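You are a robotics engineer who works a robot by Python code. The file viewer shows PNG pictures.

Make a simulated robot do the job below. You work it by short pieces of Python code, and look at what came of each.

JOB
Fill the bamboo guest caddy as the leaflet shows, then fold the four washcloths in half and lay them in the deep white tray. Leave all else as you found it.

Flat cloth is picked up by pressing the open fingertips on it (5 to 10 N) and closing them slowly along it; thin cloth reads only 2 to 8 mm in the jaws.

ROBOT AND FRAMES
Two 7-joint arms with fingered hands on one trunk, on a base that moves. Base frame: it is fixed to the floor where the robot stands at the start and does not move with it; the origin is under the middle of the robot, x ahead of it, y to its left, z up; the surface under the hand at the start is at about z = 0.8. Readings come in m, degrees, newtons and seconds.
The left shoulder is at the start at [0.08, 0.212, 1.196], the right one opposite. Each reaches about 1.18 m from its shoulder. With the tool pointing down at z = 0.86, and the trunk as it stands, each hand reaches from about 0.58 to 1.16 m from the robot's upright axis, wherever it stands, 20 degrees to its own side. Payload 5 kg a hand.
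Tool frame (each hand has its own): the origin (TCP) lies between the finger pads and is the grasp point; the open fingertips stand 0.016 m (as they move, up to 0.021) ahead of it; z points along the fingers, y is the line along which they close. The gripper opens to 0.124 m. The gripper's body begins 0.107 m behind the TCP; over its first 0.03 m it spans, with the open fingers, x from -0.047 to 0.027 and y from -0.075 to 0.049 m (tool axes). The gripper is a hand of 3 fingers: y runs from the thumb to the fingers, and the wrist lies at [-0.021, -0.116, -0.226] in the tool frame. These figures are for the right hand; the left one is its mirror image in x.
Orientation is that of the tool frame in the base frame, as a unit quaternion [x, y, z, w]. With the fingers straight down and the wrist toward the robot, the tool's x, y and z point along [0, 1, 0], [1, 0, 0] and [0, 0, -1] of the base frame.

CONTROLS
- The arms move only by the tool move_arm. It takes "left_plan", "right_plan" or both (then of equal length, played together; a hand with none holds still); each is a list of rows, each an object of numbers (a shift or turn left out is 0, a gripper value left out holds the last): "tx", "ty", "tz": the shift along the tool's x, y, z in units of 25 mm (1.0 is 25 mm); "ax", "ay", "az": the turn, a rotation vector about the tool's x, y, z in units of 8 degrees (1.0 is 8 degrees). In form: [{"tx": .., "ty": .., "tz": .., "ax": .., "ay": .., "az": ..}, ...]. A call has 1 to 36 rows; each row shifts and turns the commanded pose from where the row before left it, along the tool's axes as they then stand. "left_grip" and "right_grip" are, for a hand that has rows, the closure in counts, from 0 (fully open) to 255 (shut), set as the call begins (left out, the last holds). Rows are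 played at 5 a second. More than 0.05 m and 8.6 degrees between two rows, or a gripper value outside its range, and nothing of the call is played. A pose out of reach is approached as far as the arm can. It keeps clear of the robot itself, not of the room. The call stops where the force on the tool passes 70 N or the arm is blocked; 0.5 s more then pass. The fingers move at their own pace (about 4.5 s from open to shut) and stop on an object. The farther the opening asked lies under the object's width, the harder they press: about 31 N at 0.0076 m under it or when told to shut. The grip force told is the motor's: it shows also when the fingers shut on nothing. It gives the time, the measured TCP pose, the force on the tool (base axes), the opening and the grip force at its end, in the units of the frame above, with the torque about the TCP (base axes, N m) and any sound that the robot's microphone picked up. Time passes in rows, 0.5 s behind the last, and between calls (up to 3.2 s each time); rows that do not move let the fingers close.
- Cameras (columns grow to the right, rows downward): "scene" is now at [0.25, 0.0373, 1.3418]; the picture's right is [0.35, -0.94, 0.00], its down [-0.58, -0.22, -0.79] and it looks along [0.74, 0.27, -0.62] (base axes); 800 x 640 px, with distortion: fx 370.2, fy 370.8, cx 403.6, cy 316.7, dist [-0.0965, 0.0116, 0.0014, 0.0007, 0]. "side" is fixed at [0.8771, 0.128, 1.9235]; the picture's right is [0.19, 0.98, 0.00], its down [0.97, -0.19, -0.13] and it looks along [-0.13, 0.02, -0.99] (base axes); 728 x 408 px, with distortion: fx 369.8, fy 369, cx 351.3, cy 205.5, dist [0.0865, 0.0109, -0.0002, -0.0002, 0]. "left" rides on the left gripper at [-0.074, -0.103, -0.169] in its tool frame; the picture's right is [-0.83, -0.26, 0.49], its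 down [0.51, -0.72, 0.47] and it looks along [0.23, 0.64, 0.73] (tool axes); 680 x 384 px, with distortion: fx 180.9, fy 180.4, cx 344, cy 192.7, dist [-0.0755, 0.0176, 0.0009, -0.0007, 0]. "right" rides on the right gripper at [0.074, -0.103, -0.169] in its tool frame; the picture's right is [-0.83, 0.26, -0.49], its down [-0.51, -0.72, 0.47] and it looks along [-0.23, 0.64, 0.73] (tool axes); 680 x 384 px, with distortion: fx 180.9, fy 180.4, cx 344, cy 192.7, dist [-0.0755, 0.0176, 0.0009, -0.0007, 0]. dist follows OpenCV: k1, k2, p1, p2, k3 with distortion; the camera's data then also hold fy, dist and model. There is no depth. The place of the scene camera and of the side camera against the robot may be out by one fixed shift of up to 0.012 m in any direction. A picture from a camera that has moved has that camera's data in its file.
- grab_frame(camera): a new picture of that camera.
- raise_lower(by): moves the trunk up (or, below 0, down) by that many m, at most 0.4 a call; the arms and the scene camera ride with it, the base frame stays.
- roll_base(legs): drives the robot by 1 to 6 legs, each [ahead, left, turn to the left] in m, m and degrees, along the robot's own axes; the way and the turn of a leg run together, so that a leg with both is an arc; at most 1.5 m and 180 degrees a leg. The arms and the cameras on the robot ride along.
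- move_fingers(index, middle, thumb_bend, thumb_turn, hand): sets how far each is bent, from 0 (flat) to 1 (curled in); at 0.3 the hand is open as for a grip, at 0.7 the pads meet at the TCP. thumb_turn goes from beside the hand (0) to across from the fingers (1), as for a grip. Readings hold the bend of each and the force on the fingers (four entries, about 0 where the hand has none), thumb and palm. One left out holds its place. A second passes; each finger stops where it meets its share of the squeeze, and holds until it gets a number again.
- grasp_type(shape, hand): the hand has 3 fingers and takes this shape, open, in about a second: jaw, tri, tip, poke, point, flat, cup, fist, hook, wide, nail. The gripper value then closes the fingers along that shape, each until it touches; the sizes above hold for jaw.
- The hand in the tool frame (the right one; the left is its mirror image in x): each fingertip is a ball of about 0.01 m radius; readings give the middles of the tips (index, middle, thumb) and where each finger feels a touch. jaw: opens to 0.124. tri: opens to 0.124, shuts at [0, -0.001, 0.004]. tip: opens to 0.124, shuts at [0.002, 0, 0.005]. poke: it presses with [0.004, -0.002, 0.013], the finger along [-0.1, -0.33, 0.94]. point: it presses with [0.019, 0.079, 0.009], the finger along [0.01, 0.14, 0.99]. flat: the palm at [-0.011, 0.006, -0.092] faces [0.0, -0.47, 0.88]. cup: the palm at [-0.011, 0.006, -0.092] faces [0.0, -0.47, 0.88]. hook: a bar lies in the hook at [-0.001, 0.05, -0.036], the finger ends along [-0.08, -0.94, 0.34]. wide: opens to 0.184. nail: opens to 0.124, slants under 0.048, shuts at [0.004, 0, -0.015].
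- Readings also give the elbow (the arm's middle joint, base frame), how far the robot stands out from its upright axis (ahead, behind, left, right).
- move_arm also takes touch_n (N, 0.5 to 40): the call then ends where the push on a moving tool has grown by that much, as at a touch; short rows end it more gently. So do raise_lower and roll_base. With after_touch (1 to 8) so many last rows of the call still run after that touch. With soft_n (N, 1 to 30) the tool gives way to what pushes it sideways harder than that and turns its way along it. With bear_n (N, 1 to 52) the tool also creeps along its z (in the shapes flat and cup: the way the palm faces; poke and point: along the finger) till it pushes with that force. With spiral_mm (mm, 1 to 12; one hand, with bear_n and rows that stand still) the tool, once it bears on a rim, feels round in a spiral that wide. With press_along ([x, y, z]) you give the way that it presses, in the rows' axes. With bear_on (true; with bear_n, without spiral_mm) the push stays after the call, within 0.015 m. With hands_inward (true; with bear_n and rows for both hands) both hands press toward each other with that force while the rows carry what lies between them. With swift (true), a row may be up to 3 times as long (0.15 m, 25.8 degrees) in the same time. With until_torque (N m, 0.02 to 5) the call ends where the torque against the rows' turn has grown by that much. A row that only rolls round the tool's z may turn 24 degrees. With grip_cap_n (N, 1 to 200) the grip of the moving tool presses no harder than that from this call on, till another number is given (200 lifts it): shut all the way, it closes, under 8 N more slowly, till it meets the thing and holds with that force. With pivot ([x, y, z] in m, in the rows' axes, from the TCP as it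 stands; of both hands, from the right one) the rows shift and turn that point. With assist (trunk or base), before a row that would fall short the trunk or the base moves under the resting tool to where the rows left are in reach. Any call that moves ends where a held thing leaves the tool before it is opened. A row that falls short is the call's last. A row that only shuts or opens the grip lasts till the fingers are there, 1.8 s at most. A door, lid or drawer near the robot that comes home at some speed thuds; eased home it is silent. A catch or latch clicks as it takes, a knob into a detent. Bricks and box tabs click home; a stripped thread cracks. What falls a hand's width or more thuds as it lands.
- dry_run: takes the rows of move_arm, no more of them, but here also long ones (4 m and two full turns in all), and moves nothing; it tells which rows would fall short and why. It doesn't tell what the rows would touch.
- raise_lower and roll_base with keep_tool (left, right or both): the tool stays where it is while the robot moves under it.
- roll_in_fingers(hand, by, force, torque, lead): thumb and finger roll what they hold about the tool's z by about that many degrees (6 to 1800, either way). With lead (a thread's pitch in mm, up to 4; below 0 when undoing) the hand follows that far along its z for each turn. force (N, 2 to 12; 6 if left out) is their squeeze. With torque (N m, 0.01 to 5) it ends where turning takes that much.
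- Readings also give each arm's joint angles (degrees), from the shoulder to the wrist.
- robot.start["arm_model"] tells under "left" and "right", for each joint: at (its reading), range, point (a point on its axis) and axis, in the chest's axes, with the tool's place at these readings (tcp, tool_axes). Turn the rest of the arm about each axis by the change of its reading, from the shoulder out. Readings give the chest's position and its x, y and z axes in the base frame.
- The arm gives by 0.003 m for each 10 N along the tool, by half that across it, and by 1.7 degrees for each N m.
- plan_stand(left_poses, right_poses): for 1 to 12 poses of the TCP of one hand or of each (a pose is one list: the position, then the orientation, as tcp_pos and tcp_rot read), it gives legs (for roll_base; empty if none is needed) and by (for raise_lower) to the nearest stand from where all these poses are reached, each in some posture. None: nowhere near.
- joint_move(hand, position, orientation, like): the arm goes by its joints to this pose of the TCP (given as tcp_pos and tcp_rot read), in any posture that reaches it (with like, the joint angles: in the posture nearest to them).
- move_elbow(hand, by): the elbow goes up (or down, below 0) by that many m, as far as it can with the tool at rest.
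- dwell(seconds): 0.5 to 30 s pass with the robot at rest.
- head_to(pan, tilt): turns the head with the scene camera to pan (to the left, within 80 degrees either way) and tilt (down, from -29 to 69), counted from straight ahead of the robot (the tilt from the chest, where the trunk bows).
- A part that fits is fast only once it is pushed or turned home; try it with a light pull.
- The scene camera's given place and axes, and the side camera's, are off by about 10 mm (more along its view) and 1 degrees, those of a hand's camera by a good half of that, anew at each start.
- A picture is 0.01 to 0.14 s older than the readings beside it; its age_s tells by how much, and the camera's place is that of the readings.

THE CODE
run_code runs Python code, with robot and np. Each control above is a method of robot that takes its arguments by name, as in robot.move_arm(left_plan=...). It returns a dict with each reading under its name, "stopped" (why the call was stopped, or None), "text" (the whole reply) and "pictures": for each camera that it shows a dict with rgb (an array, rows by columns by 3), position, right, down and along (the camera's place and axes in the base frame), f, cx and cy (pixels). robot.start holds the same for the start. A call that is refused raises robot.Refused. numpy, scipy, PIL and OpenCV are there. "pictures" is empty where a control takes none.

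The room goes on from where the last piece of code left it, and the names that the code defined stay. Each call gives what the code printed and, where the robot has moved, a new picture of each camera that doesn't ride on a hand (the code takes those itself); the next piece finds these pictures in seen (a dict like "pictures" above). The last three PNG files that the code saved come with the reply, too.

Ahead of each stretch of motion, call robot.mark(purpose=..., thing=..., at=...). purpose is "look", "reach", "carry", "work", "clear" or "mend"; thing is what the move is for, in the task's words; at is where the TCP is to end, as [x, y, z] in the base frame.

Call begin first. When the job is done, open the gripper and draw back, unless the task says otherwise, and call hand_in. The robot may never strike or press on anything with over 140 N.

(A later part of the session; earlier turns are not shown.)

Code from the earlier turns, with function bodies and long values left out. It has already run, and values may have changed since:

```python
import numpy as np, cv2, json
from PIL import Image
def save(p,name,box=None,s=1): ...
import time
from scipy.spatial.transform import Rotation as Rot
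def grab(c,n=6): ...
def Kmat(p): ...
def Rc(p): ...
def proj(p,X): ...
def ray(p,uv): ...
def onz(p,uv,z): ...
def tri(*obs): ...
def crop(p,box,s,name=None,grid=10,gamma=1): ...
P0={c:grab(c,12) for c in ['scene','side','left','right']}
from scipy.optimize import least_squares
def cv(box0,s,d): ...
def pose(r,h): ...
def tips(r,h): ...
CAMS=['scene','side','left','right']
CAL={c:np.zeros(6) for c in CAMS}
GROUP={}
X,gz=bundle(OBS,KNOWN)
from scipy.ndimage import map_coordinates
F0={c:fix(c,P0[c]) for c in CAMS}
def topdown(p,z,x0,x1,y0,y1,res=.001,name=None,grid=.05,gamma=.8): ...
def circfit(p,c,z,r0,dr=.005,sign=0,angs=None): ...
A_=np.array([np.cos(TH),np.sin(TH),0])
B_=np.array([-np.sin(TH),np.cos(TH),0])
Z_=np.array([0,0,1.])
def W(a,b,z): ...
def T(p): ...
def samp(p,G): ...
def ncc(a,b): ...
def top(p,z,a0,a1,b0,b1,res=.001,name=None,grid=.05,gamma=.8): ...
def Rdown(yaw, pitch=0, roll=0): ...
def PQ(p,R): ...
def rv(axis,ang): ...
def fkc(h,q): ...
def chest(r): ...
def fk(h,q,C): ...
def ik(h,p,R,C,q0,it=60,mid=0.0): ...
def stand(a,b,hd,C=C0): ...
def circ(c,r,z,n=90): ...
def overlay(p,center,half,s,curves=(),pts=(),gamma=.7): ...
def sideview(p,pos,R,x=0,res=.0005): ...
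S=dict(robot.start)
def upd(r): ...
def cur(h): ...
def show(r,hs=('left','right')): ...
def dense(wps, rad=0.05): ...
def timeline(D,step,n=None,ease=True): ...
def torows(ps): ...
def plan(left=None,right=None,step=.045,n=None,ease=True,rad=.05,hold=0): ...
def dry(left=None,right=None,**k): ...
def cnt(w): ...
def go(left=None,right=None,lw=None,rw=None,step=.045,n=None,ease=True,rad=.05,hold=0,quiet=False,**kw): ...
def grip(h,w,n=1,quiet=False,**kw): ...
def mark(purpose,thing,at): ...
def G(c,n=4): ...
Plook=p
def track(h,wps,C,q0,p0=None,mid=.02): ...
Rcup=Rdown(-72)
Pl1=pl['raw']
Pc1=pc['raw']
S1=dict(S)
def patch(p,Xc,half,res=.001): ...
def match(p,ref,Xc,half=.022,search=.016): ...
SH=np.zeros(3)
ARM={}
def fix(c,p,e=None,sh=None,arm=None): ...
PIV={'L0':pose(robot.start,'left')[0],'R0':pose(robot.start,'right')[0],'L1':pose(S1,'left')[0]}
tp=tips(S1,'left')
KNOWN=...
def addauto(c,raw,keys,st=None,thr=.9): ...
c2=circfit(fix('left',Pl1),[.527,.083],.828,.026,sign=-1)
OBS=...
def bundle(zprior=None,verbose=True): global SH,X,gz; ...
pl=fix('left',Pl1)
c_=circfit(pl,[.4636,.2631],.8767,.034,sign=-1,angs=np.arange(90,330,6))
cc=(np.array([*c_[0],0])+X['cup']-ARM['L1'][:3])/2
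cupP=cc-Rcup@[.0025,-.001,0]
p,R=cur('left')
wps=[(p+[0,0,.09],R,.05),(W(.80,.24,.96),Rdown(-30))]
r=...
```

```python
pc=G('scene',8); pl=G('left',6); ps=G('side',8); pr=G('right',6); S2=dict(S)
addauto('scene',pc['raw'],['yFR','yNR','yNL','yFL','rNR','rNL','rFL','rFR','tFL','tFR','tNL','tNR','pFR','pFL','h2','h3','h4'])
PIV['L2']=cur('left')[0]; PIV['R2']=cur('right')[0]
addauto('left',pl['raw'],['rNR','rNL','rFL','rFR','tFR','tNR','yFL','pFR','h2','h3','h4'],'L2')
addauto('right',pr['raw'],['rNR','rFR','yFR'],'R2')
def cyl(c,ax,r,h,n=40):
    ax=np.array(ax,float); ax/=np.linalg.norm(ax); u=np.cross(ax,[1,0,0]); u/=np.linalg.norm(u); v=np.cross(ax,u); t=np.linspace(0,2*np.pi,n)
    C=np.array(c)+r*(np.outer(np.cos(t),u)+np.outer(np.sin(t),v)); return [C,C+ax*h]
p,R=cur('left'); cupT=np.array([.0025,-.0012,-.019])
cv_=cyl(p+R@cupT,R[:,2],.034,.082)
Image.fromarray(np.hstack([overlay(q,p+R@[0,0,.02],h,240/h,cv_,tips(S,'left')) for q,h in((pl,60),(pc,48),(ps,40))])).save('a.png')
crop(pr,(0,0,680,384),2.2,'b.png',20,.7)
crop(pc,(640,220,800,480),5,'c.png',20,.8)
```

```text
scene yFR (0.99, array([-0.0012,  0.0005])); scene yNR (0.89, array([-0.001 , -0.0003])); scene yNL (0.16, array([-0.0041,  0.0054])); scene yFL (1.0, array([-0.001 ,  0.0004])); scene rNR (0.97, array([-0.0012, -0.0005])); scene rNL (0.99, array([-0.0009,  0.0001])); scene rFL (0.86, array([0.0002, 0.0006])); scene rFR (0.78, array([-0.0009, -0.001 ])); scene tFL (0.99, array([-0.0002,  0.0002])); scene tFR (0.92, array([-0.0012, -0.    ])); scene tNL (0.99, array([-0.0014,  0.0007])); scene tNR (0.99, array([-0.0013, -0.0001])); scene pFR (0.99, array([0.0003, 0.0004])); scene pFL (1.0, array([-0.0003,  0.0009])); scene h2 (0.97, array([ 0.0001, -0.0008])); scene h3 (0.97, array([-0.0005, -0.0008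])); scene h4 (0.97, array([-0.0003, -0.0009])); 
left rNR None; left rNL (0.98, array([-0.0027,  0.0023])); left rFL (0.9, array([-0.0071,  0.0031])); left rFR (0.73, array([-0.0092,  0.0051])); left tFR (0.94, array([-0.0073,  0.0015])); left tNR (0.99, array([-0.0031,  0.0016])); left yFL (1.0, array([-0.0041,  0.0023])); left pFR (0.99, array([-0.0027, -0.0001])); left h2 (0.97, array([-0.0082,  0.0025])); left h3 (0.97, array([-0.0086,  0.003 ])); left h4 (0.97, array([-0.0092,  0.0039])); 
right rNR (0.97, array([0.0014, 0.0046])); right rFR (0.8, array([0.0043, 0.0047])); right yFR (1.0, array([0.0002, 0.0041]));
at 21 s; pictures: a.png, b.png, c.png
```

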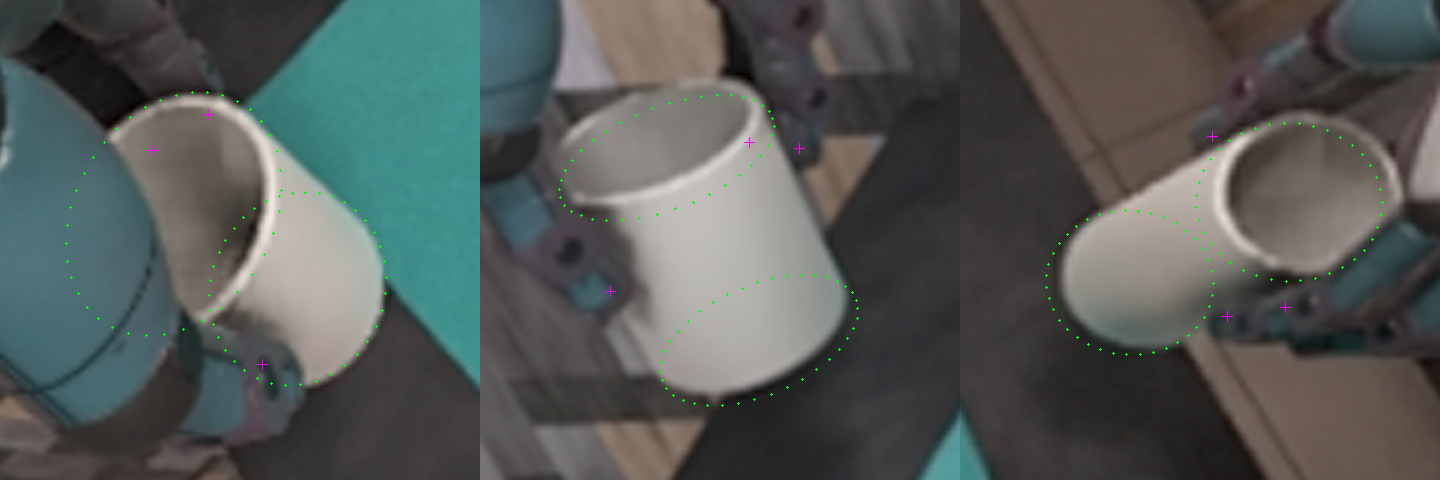

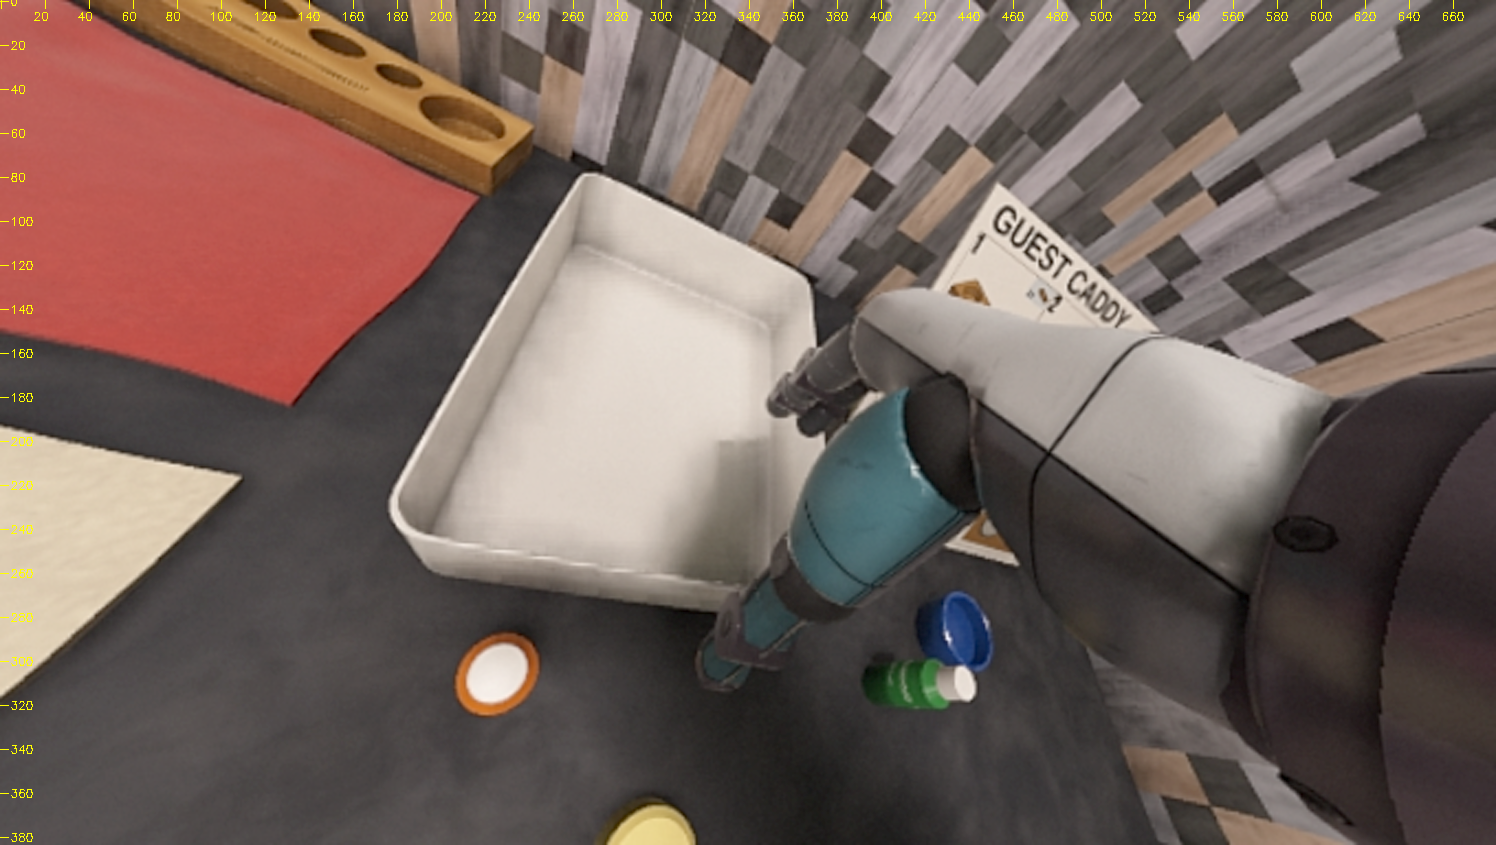

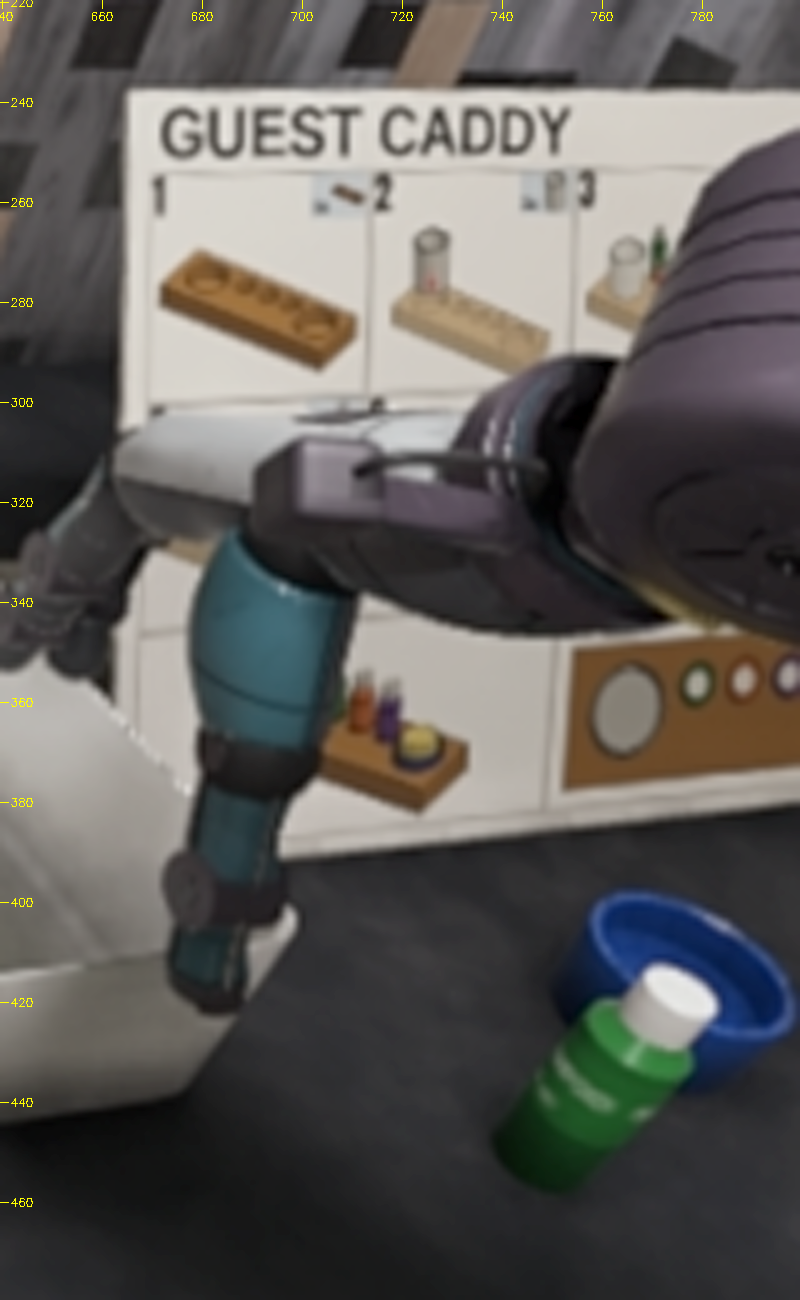

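```python
t0=time.time(); bundle(); print(time.time()-t0)
HZ=gz['caddy']
for k,r_ in dict(h1=.035,h2=.017,h3=.017,h4=.017,h5=.035).items():
    o=[circfit(q,X[k],HZ,r_,dr=.004,sign=1) for q in (F0['side'],fix('scene',pc['raw']))]
    print(k,T(X[k]),[(T(np.r_[c,0])[:2],d) for c,d,_ in o])
    
Pc2=pc['raw']; Ps2=ps['raw']
HOLE={k:np.r_[np.mean([circfit(q,X[k],HZ,r_,dr=.004,sign=1)[0] for q in (F0['side'],fix('scene',Pc2))],0),HZ] for k,r_ in dict(h1=.035,h2=.017,h3=.017,h4=.017,h5=.035).items()}
Rh=Rdown(-25); tgt=HOLE['h1']-Rh@[.0025,-.0012,.063]+[0,0,.012]-A_*.002
wps=[(tgt+[0,0,.035]-A_*.025+B_*.02,Rh,.04),(tgt,Rh)]
dry(left=wps)
mark('carry','white cup',tgt-[0,0,.033])
r=go(left=wps,step=.04)
```

```text
side None {} rms 0.21
scene None {} rms 0.2
left L0 {'cup': (-1.2, -0.3)} rms 0.36
right R0 {} rms 0.16
left L1 {'cup': (1.3, -1.3)} rms 0.57
scene None {'purple': (0.2, -1.1)} rms 0.36
scene None {} rms 0.14
left L2 {} rms 0.15
right R2 {} rms 0.17
known scene R0 [-0.2 -2.2]; known scene R0 [ 0.1 -1.7]; known scene R0 [ 0.1 -0.9]; known scene L0 [ 1.4 -1.2]; known scene L0 [ 1.8 -0.4]; known side L0 [-0.5  0. ]; known side R0 [ 0.1 -0.1]; known left L1 [2.  0.3]; known left L1 [1.5 0.6]; known left L1 [-2.5 -0.7]; known scene L1 [ 0.9 -0. ]; known scene L1 [ 0.1 -1.1]; 
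 {'bottle': np.float64(0.8854801950916206), 'caddy': np.float64(0.8284205627162541), 'cloth': np.float64(0.8006907599762865)} SH [ 0.0008 -0.0024 -0.0063]
scene [-0.0049  0.0133 -0.0016] [-0.18 -0.29  0.26]
side [-0.006   0.0025  0.0007] [-0.08 -0.31 -0.38]
left [-0.0012 -0.0013 -0.0003] [ 0.34 -0.38 -0.88]
right [-0.0008  0.0003  0.0085] [-0.49  0.24  0.8 ]
L0 [-0.001   0.0004  0.0004] [-0.13  0.02  0.14]
L1 [0.0012 0.0005 0.0034] [ 0.02 -0.14 -0.  ]
L2 [0.0009 0.0002 0.0015] [-0.05 -0.12  0.01]
R0 [-0.0008  0.0006 -0.0026] [ 0.05  0.02 -0.23]
R2 [-0.0004 -0.001  -0.0013] [-0.06 -0.    0.02]
1.7008955478668213
h1 [1.068  0.466  0.8285] [(array([1.0689, 0.4659]), np.float64(0.0702)), (array([1.0686, 0.4657]), np.float64(0.0694))]
h2 [1.0825 0.4007 0.8285] [(array([1.0829, 0.4006]), np.float64(0.0338)), (array([1.0827, 0.4005]), np.float64(0.0332))]
h3 [1.0813 0.3545 0.8284] [(array([1.0824, 0.3556]), np.float64(0.0341)), (array([1.082 , 0.3555]), np.float64(0.0332))]
h4 [1.0812 0.3097 0.8285] [(array([1.0819, 0.3104]), np.float64(0.034)), (array([1.0816, 0.3102]), np.float64(0.0333))]
h5 [1.0652 0.2495 0.8284] [(array([1.0662, 0.2484]), np.float64(0.0712)), (array([1.0656, 0.2486]), np.float64(0.0703))]
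dry 11 rows: every row is in reach
left fingertips at the last pose, as now bent (base frame): [[0.954, 0.698, 0.898], [0.957, 0.721, 0.898], [0.877, 0.72, 0.899]]
t 24.4 stopped: None
left T [1.0666 0.463  0.904 ] yaw -25.2 z [ 0.001  0.003 -1.   ] F [ 0.1 -0.1 -0.6] w 0.0571 g 14.0 ff [8.6, 6.3, 0.0, 0.0, 14.1, 0.1] q [-56 147  74  73  81 -44  26] elb [0.63 0.8  1.21]
  > left joints allow a turn about the tool's z of: [20.0, -10.0]
at 24 s; pictures: scene, side
```

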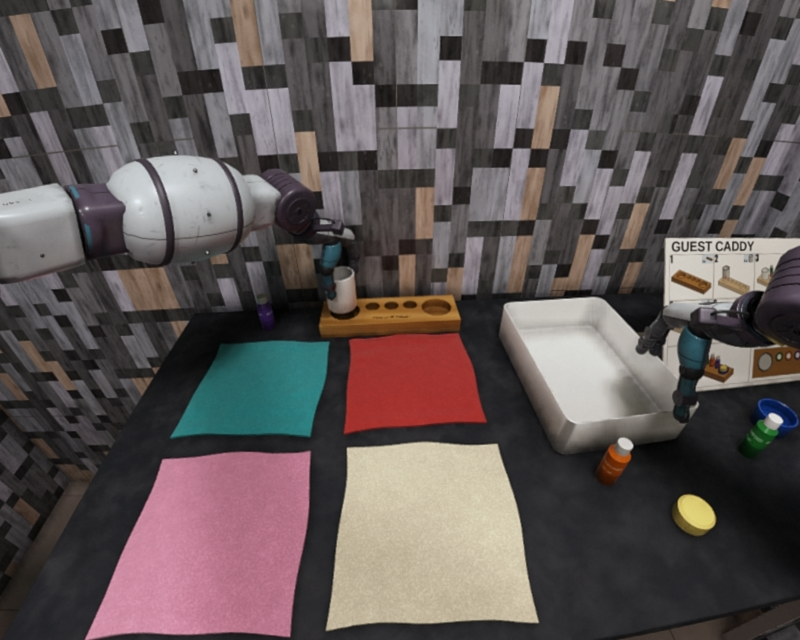

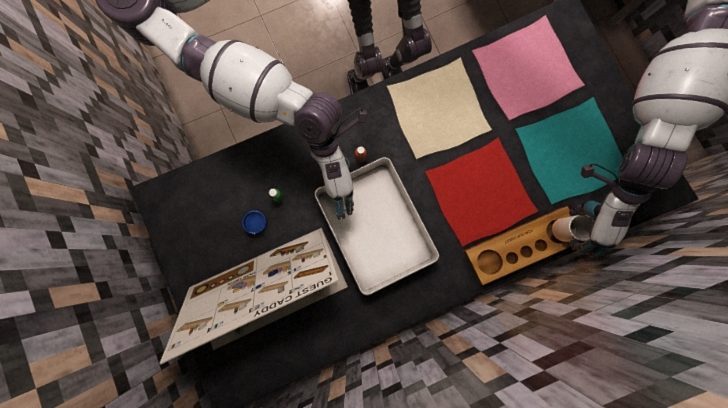

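```python
def edgefit(views,r,base0,axis0,h,free_tilt=True,show_name=None,zsig=.004,it=4,halfs=None,rfree=True,parts=('bot','side','top'),hs=(.05,.95)):
    # fit a cylinder (bottom centre, tilt) to silhouette edges in several views
    x=np.r_[base0,0,0,r]; axis0=np.array(axis0,float)
    def geo(x):
        ax=axis0+x[3]*A_+x[4]*B_; return x[:3],ax/np.linalg.norm(ax),x[5]
    def pts(x,p,spec):
        c,ax,rr=geo(x); d=p['position']-c; u=d-(d@ax)*ax; D=np.linalg.norm(u); u/=D; v=np.cross(ax,u); al=np.arccos(rr/D)
        kind,t=spec
        ang=np.where(kind==0,t*al,np.where(kind==1,al,np.where(kind==2,-al,al+(t+1)/2*(2*np.pi-2*al)))); hh=np.where(kind==0,0,np.where(kind==3,h,t*h))
        N=np.outer(np.cos(ang),u)+np.outer(np.sin(ang),v); Pn=c+rr*N+np.outer(hh,ax)
        Tn=np.where(((kind==0)|(kind==3))[:,None],np.cross(ax,N),ax)
        a=proj(p,Pn); tt=proj(p,Pn+Tn*1e-4)-a; tt/=np.linalg.norm(tt,axis=1)[:,None]; n=np.c_[-tt[:,1],tt[:,0]]
        n*=np.sign(((a-proj(p,c+ax*h/2))*n).sum(1))[:,None]
        return a,n
    K_=[];T_=[]
    if 'bot' in parts: K_+=[0]*21;T_+=list(np.linspace(-.95,.95,21))
    if 'side' in parts: K_+=[1]*10+[2]*10;T_+=list(np.linspace(*hs,10))*2
    if 'top' in parts: K_+=[3]*15;T_+=list(np.linspace(-.95,.95,15))
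    spec=(np.array(K_),np.array(T_)); x00=x.copy()
    for k in range(it):
        M=[]
        for p in views:
            a,n=pts(x,p,spec); sc=p['f']/np.linalg.norm(p['position']-x[:3]); w=max(1.5,sc*(.005 if k==0 else .003)); s=np.linspace(-w,w,31)
            uv=a[:,None]+s[None,:,None]*n[:,None]; g=p['rgb'].astype(float)
            V=np.stack([map_coordinates(g[...,c],[uv[...,1],uv[...,0]],order=3) for c in range(3)],-1)
            D=np.linalg.norm(np.gradient(V,s,axis=1),axis=-1); j=D.argmax(1); ok=(j>0)&(j<30)&(D.max(1)>12)
            M.append((a+s[j][:,None]*n,ok,sc))
        def res(x):
            o=[]
            for p,(E,ok,sc) in zip(views,M):
                a,n=pts(x,p,spec); o.append((((a-E)*n).sum(1)/.3)[ok])
            return np.concatenate(o+[[(x[2]-x00[2])/zsig],x[3:5]/(.05 if free_tilt else 1e-4),[(x[5]-r)/(.002 if rfree else 1e-5)]])
        s_=least_squares(res,x,loss='cauchy',x_scale=.01); x=s_.x
    c,ax,rr=geo(x)
    if show_name:
        ims=[]
        for i,p in enumerate(views):
            hf=(halfs or {}).get(i,p['f']/np.linalg.norm(p['position']-c)*.075)
            ims.append(cv2.resize(overlay(p,c+ax*h*.35,hf,240/hf,[*cyl(c,ax,rr,h,30)]),(480,480)))
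        Image.fromarray(np.hstack(ims)).save(show_name)
    return c,ax,rr,round(float(np.mean(np.abs(s_.fun)<1.5)),2)
pc=G('scene',8); pl=G('left',6); ps=G('side',8)
PIV['L3']=cur('left')[0]
addauto('left',pl['raw'],['rNR','rNL','rFL','rFR','tFR','tNR','yFL','pFR','h2','h3','h4'],'L3')
bundle(verbose=False); print('arm',T(ARM['L3'][:3]),np.degrees(ARM['L3'][3:]))
plw=fix('left',pl['raw'],arm=(PIV['L3'],ARM['L3'])); pc=fix('scene',pc['raw']); ps=fix('side',ps['raw'])
HZ=gz['caddy']
def holes():
    return {k:np.r_[np.mean([circfit(q,X[k],gz['caddy'],r_,dr=.004,sign=1)[0] for q in (F0['side'],fix('scene',Pc2))],0),gz['caddy']] for k,r_ in dict(h1=.035,h2=.017,h3=.017,h4=.017,h5=.035).items()}
HOLE=holes()
p,R=cur('left'); b0=p+R@[.0025,-.0012,.063]
c,ax,rr,q=edgefit([plw,pc,ps],.034,b0,Z_,.082,show_name='a.png')
print('cup bottom',T(c),'axis',T(ax),rr,q,'told',T(b0),'offset to hole',T(c-HOLE['h1']))
Image.fromarray(np.hstack([overlay(q_,HOLE['h1'],h,240/h,[circ(HOLE['h1'],.035,HZ,40)]) for q_,h in((plw,60),(pc,30),(ps,24))])).save('b.png')
```

```text
left rNR None; left rNL None; left rFL (0.96, array([-0.0021, -0.0035])); left rFR (0.86, array([-0.0047,  0.0006])); left tFR (0.98, array([-0.002 , -0.0044])); left tNR None; left yFL None; left pFR None; left h2 (0.97, array([-0.0037, -0.0039])); left h3 (0.97, array([-0.0038, -0.0032])); left h4 (0.97, array([-0.0044, -0.0024])); 
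arm [0.002  0.0024 0.0019] [-0.0072 -0.019   0.0481]
cup bottom [1.0672 0.4697 0.847 ] axis [-0.0263 -0.0067  0.9996] 0.03340866032417009 0.8 told [1.0666 0.4659 0.841 ] offset to hole [-0.0011  0.0044  0.0194]
at 24 s; pictures: a.png, b.png
```

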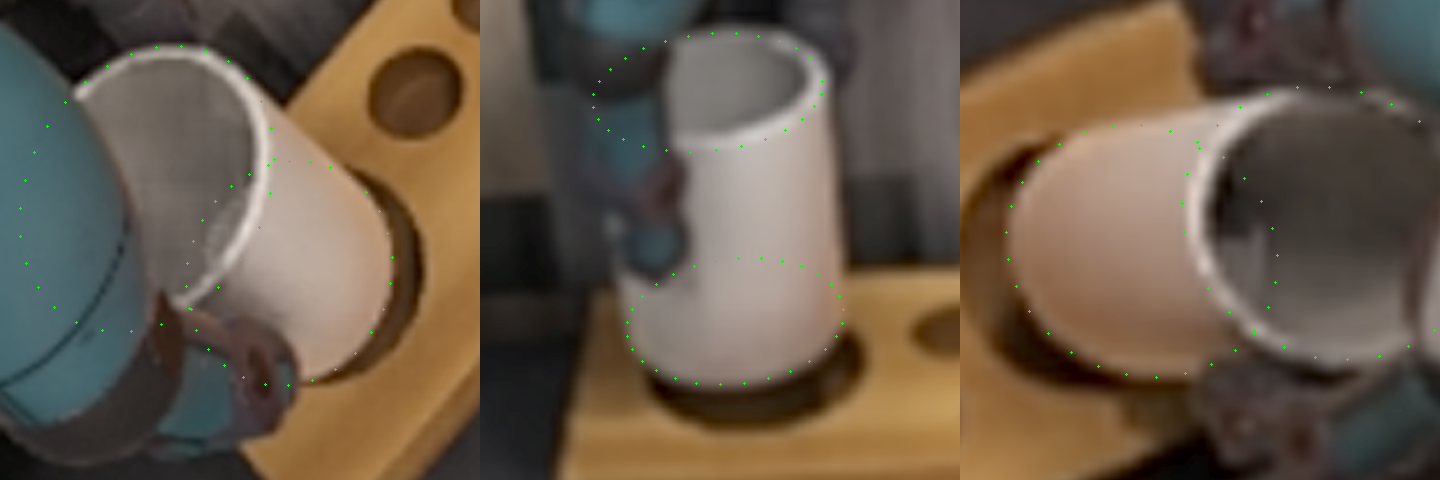

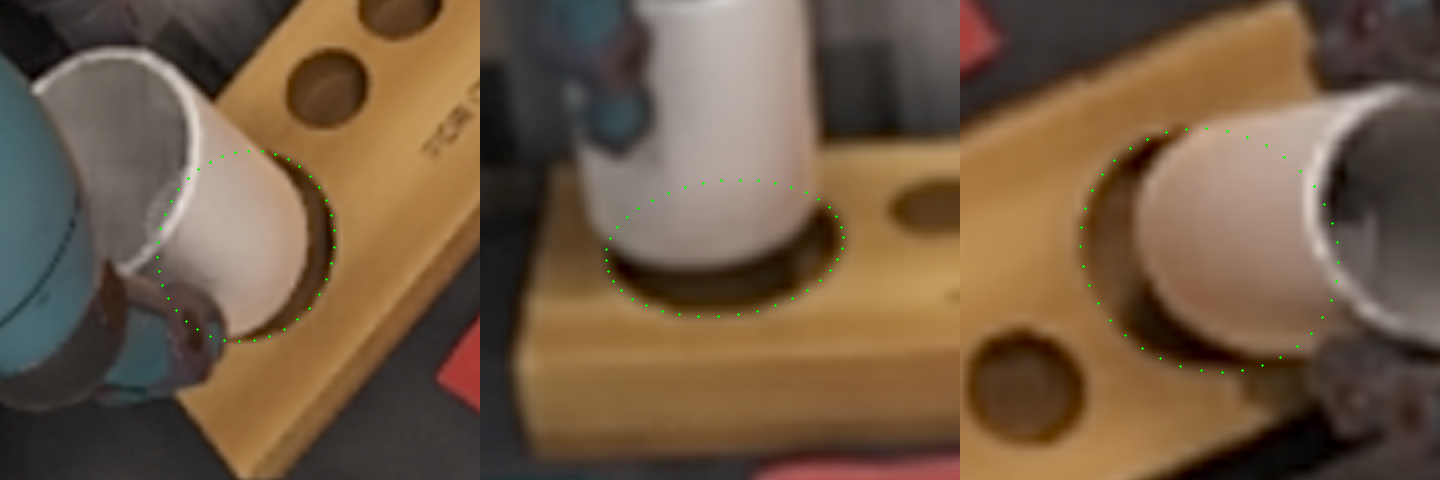

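```python
def align(h,c,ax,hole,frac=.8):
    # pose that puts the held thing's bottom centre on the hole axis at the rim, upright
    p,R=cur(h); w=np.cross(ax,Z_)*frac; Q=Rot.from_rotvec(w).as_matrix()
    return hole+Q@(p-c),Q@R
pa,Ra=align('left',c,ax,HOLE['h1'])
r=go(left=[(pa+[0,0,.007],Ra,.004),(pa-[0,0,.027],Ra)],step=.005,ease=False,touch_n=4)
print('depth',pa[2]-cur('left')[0][2], T(cur('left')[0]-pa))
pc=G('scene',4); pl=G('left',4); ps=G('side',4)
Image.fromarray(np.hstack([overlay(q_,HOLE['h1']+[0,0,.02],h,240/h,[circ(HOLE['h1'],.035,HZ,40)]) for q_,h in((pl,60),(pc,30),(ps,24))])).save('b.png')
```

```text
t 25.7 stopped: None
left T [1.0686 0.4604 0.8866] yaw -25.0 z [-0.016 -0.008 -1.   ] F [ 0.   0.1 -0.4] w 0.0568 g 13.9 ff [8.5, 6.6, 0.1, 0.0, 14.4, 0.0] q [-66 147  91  71  73 -51  23] elb [0.63 0.8  1.15]
  > left hand out of reach, approached as far as the arm can: row 5 (row 5: joint 1, 2 at its end (1 is at the shoulder); short by 0.005 m and 0.0 degrees)
  > left joints allow a turn about the tool's z of: [0.0, 0.0]
depth -0.0019878838982015923 [-0.0003  0.0015  0.002 ]
at 26 s; pictures: scene, side, b.png
```

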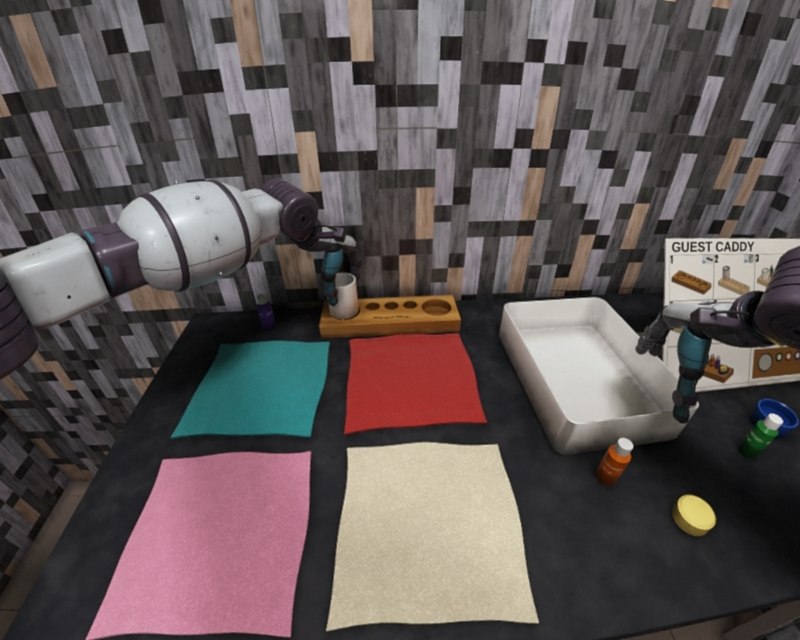

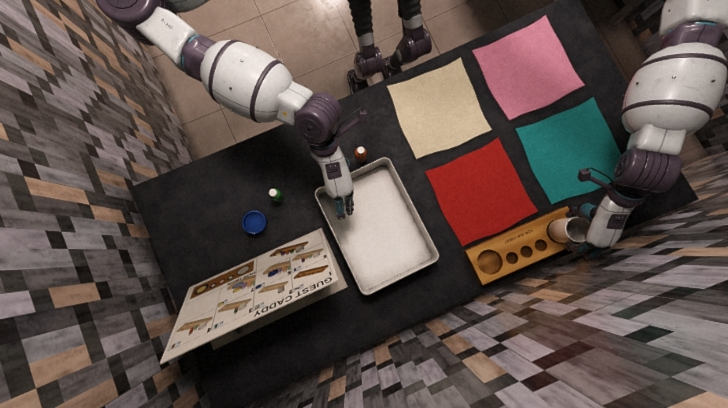

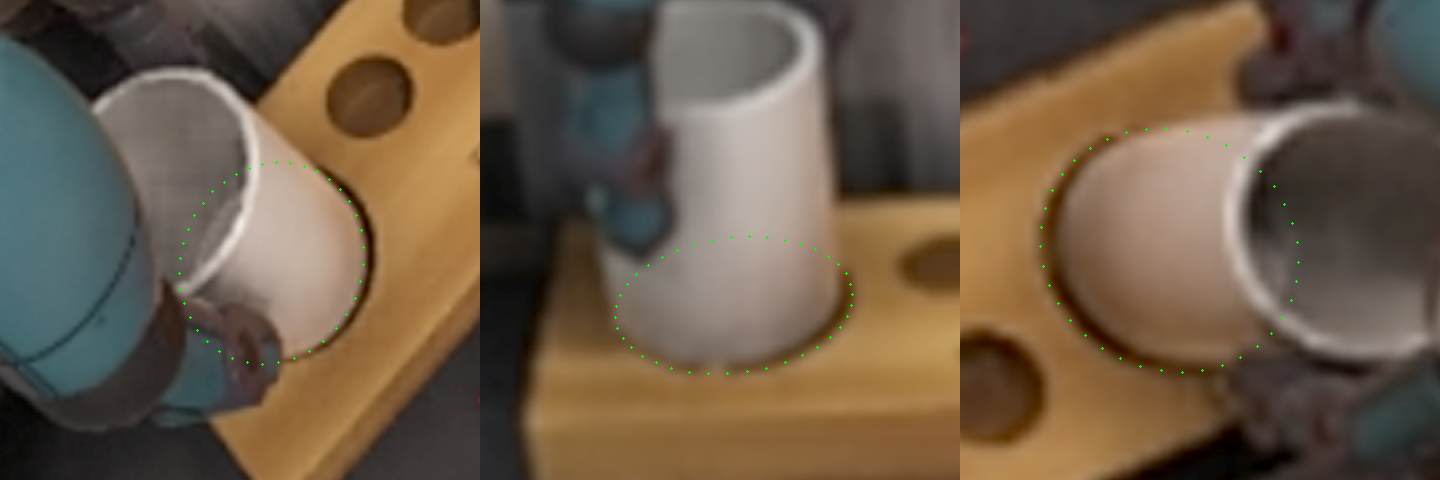

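```python
def handfix(h,keys,tag):
    raw=grab(h,5); PIV[tag]=cur(h)[0]; addauto(h,raw,keys,tag); bundle(verbose=False); print('arm',T(ARM[tag][:3]),np.degrees(ARM[tag][3:]).round(2))
    return fix(h,raw,arm=(PIV[tag],ARM[tag]))
plw=handfix('left',['rFL','tFR','h2','h3','h4'],'L4'); HOLE=holes(); pc=G('scene',8); ps=G('side',8)
p,R=cur('left')
c,ax,rr,q=edgefit([plw,pc,ps],.0334,c+p-PIV['L3']+[.001,0,0],Z_,.082,show_name='a.png',zsig=.001)
print('cup bottom',T(c),'axis',T(ax),rr,q,'offset to hole',T(c-HOLE['h1']))
def about(p,R,c,deg):
    Q=Rot.from_euler('z',deg,degrees=True).as_matrix(); return c+Q@(p-c),Q@R
pa,Ra=align('left',c,ax,HOLE['h1'],.5)
for d in(-8,-14,-20):
    pb,Rb=about(pa,Ra,HOLE['h1'],d)
    wps=[(pb+[0,0,.002],Rb,.002),(pb-[0,0,.026],Rb)]
    dry(left=wps,step=.006,ease=False)
```

```text
left rFL (0.95, array([-0.001 , -0.0031])); left tFR (0.98, array([-0.0011, -0.0039])); left h2 (0.96, array([-0.0026, -0.0035])); left h3 (0.97, array([-0.0027, -0.0032])); left h4 (0.96, array([-0.003 , -0.0025])); 
arm [0.0014 0.0024 0.0016] [-0.01 -0.01  0.06]
cup bottom [1.0676 0.467  0.8296] axis [0.0066 0.0055 1.    ] 0.0334596446442573 0.69 offset to hole [-0.0004  0.0022  0.0025]
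dry 13 rows: left hand would fall short: row 11, 13 (row 11: joint 1, 2 at its end (1 is at the shoulder); short by 0.006 m and 0.0 degrees; another posture of the arm reaches the last pose; with assist the robot looks for a place from which the rows are in reach)
left fingertips at the last pose, as now bent (base frame): [[0.954, 0.687, 0.852], [0.961, 0.709, 0.851], [0.882, 0.72, 0.853]]
dry 19 rows: left hand would fall short: row 17 (row 17: joint 1, 2 at its end (1 is at the shoulder); short by 0.006 m and 0.0 degrees; another posture of the arm reaches the last pose; with assist the robot looks for a place from which the rows are in reach)
left fingertips at the last pose, as now bent (base frame): [[0.951, 0.684, 0.852], [0.961, 0.705, 0.852], [0.883, 0.724, 0.854]]
dry 24 rows: left hand would fall short: row 21 (row 21: joint 1, 2 at its end (1 is at the shoulder); short by 0.006 m and 0.0 degrees; another posture of the arm reaches the last pose; with assist the robot looks for a place from which the rows are in reach)
left fingertips at the last pose, as now bent (base frame): [[0.948, 0.68, 0.852], [0.96, 0.7, 0.852], [0.884, 0.727, 0.854]]
at 26 s; pictures: scene, side, a.png
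```

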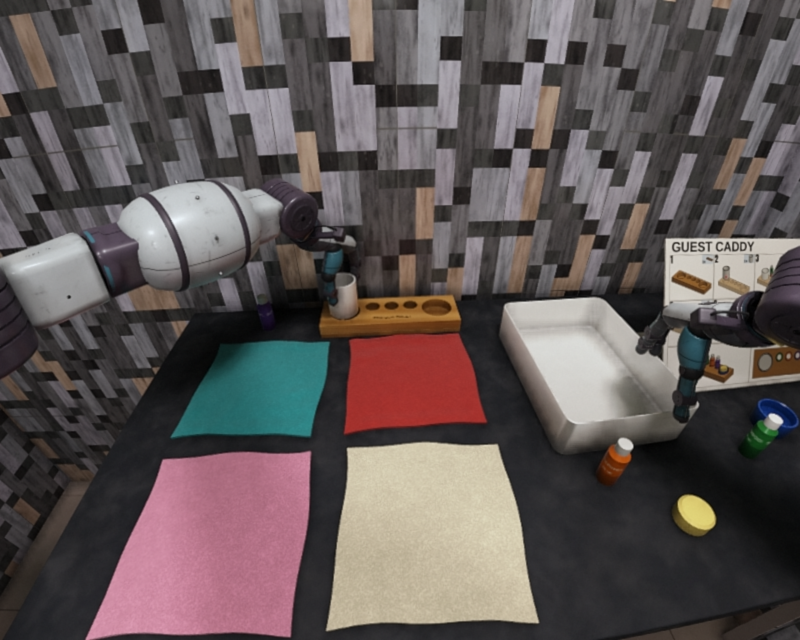

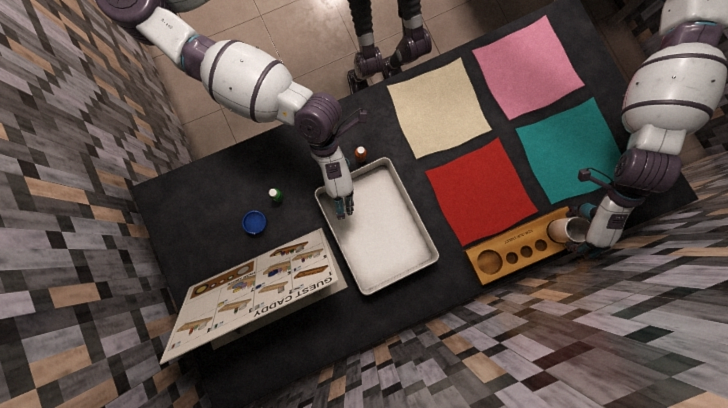

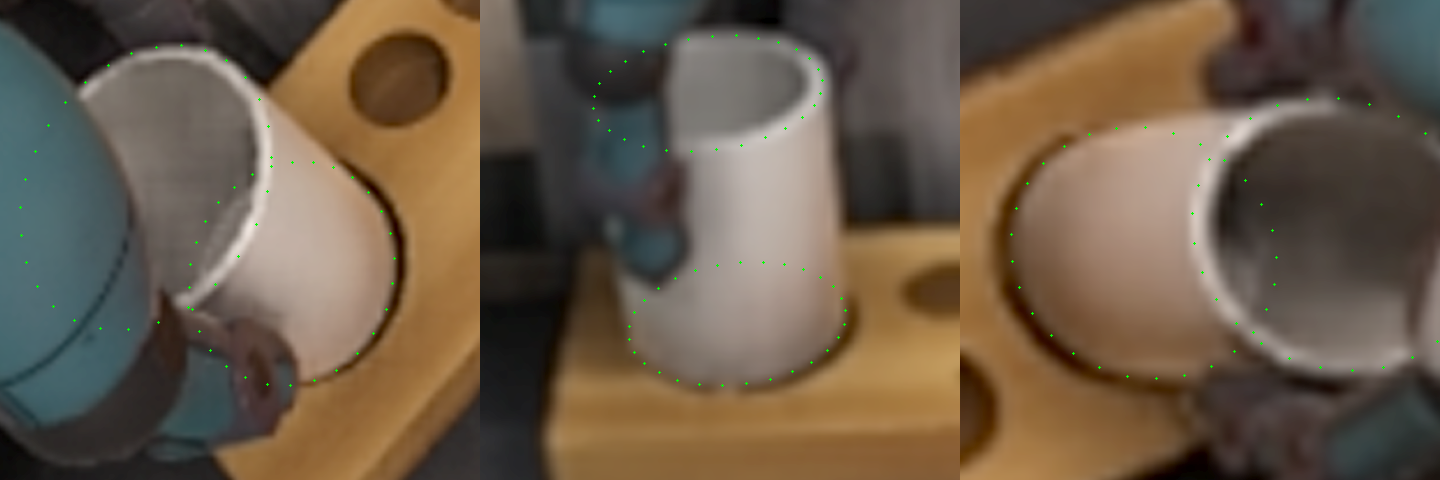

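```python
C=chest(S); q=S['left_joint angles']; print(q,fk('left',q,C)[0]-cur('left')[0],S['trunk travel left (down, up)'])
pe=pa-[0,0,.026]
def tryC(C2,name):
    q2,e=ik('left',pe,Ra,C2,q,it=200,mid=.05); print(name,q2.round(),round(e,4))
tryC(C,'same')
tryC((C[0]-[0,0,.04],C[1]),'down')
for dz,bow in[(-.04,7),(.05,-9)]:
    Q=Rot.from_rotvec(C[1][:,1]*np.radians(bow)).as_matrix(); hip=C[0]-C[1][:,2]*.4
    c2=hip+Q@(C[0]-hip); c2[2]=C[0][2]+dz; tryC((c2,Q@C[1]),'bow %s'%bow)
rb=np.array([*S['robot x, y, heading'][:2],0])
for da,db,dh in[(.03,0,0),(0,-.04,0),(.02,-.03,0),(0,0,-4),(.02,-.03,-2)]:
    Q=Rot.from_euler('z',dh,degrees=True).as_matrix(); tryC((rb+Q@(C[0]-rb)+W(da,db,0),Q@C[1]),str((da,db,dh)))
```

```text
[-66.5, 146.6, 91.1, 71.2, 72.9, -51.3, 22.8] [0.0005 0.0007 0.0005] [-0.391, 0.172]
same [-56. 146.  68.  71.  84. -38.  27.] 0.047
down [-53. 146.  69.  72.  86. -41.  26.] 0.0374
bow 7 [-43. 145.  65.  81.  82. -40.  34.] 0.0
bow -9 [-65. 146.  63.  57.  96. -32.  17.] 0.1751
(0.03, 0, 0) [-53. 146.  64.  77.  81. -36.  34.] 0.0173
(0, -0.04, 0) [-53. 146.  63.  71.  89. -35.  23.] 0.0135
(0.02, -0.03, 0) [-51. 146.  60.  76.  86. -34.  29.] 0.0044
(0, 0, -4) [-50. 145.  58.  74.  87. -33.  30.] 0.0
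(0.02, -0.03, -2) [-49. 144.  57.  77.  87. -33.  30.] 0.0
at 26 s; pictures: none, as the robot has not moved
```

```python
pL4=cur('left')[0]; c4=c.copy()
r=upd(robot.roll_base(legs=[[.025,-.02,-2.5]],keep_tool='both')); show(r); print(S['robot x, y, heading'])
plw=handfix('left',['rFL','tFR','h2','h3','h4'],'L5'); HOLE=holes(); pc=G('scene',8); ps=G('side',8)
p,R=cur('left')
print('scene check',[match(pc,F0['side'],X[k])[2] for k in('h3','h4','tFL','rNR')])
c,ax,rr,q=edgefit([plw,pc,ps],.0334,c4+p-pL4,Z_,.082,show_name='a.png',zsig=.001)
print('cup bottom',T(c),'axis',T(ax),rr,q,'offset to hole',T(c-HOLE['h1']))
pa,Ra=align('left',c,ax,HOLE['h1'],.5)
wps=[(pa+[0,0,.002],Ra,.001),(pa-[0,0,.026],Ra)]
dry(left=wps,step=.004,ease=False)
```

```text
t 27.4 stopped: None
left T [1.0676 0.4602 0.8855] yaw -24.7 z [-0.023 -0.007 -1.   ] F [ 0.3 -0.2 -0.4] w 0.0571 g 13.7 ff [8.3, 5.8, 0.0, 0.0, 14.1, 0.0] q [-66 139  90  79  72 -52  26] elb [0.64 0.82 1.15]
right T [ 0.7028 -0.0496  0.9338] yaw -13.7 z [ 0.005 -0.001 -1.   ] F [ 0.   0.  -0.1] w 0.1238 g 0.0 ff [0.0, 0.0, 0.0, 0.0, 0.1, 0.0] q [ 97  79 -70 129  52 -71  62] elb [ 0.24 -0.32  1.16]
[0.0248, 0.397, 6.9]
left rFL (0.96, array([-0.0008, -0.0022])); left tFR (0.98, array([-0.0007, -0.0028])); left h2 (0.95, array([-0.0018, -0.0028])); left h3 (0.97, array([-0.0019, -0.0025])); left h4 (0.96, array([-0.0022, -0.002 ])); 
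arm [0.0011 0.0018 0.0011] [-0.01 -0.01  0.08]
scene check [array([ 0.0007, -0.0003]), array([ 0.0004, -0.0002]), array([ 0.0001, -0.0003]), array([-0.0001, -0.0004])]
cup bottom [1.0666 0.466  0.8285] axis [-0.0002 -0.0032  1.    ] 0.03316705818457092 0.64 offset to hole [-0.0013  0.0015  0.0017]
dry 8 rows: every row is in reach
left fingertips at the last pose, as now bent (base frame): [[0.958, 0.694, 0.852], [0.961, 0.718, 0.852], [0.88, 0.716, 0.855]]
at 27 s; pictures: scene, side, a.png
```

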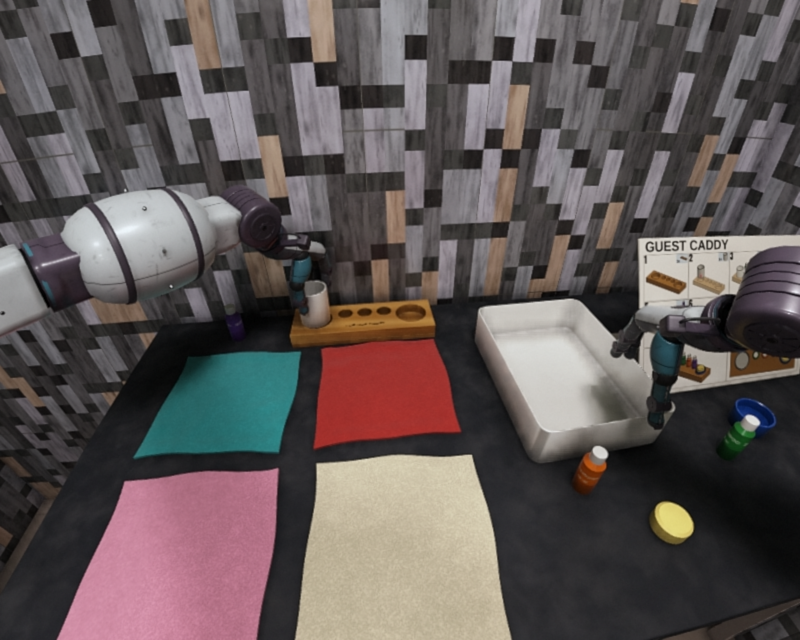

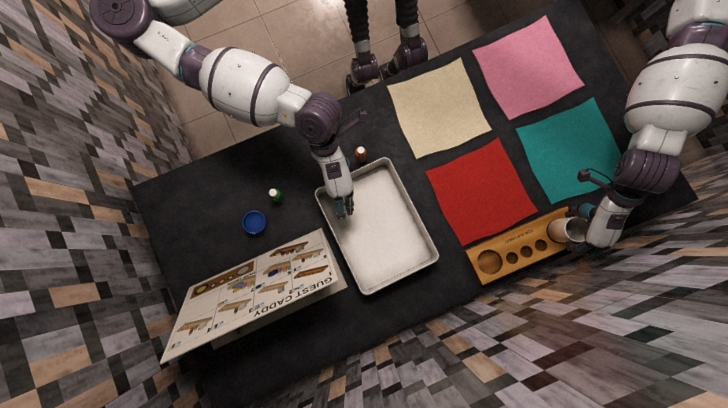

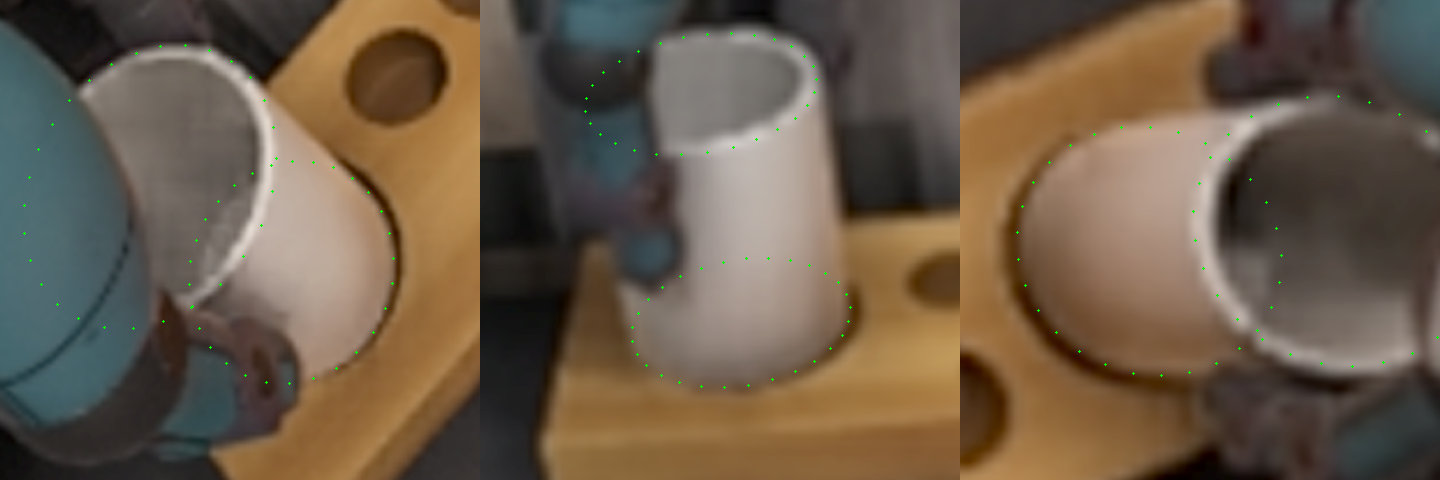

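```python
wps=[(pa+[0,0,.0017],Ra,.0005),(pa-[0,0,.027],Ra)]
r=go(left=wps,step=.003,ease=False,touch_n=4)
print('depth',pa[2]-cur('left')[0][2], T(cur('left')[0]-pa),S['left_wrist_torque'])
def peek(h,c,name='b.png',curves=()):
    pc=G('scene',4); pl=G(h,4); ps=G('side',4)
    Image.fromarray(np.hstack([overlay(q_,c,hh,240/hh,curves) for q_,hh in((pl,60),(pc,36),(ps,30))])).save(name)
    return pl,pc,ps
_=peek('left',HOLE['h1']+[0,0,.02])
```

```text
t 30.1 stopped: stopped in row 11 (left hand): the force on the tool changed by as much as was asked; the commanded pose now lies on the row's line, as far along as the tool got
left T [1.0681 0.4578 0.8653] yaw -24.7 z [-0.023 -0.007 -1.   ] F [ 0.3 -0.1  0.8] w 0.0571 g 13.9 ff [8.7, 6.1, 0.1, 0.1, 14.7, 0.0] q [-57 141  73  78  79 -42  30] elb [0.65 0.8  1.2 ]
  > left joints allow a turn about the tool's z of: [50.0, -50.0]
  > stopped in row 11 (left hand): the force on the tool changed by as much as was asked; the commanded pose now lies on the row's line, as far along as the tool got
depth 0.0184818070104954 [-0.0009 -0.0009 -0.0185] [-0.02, 0.04, -0.02]
at 30 s; pictures: scene, side, b.png
```

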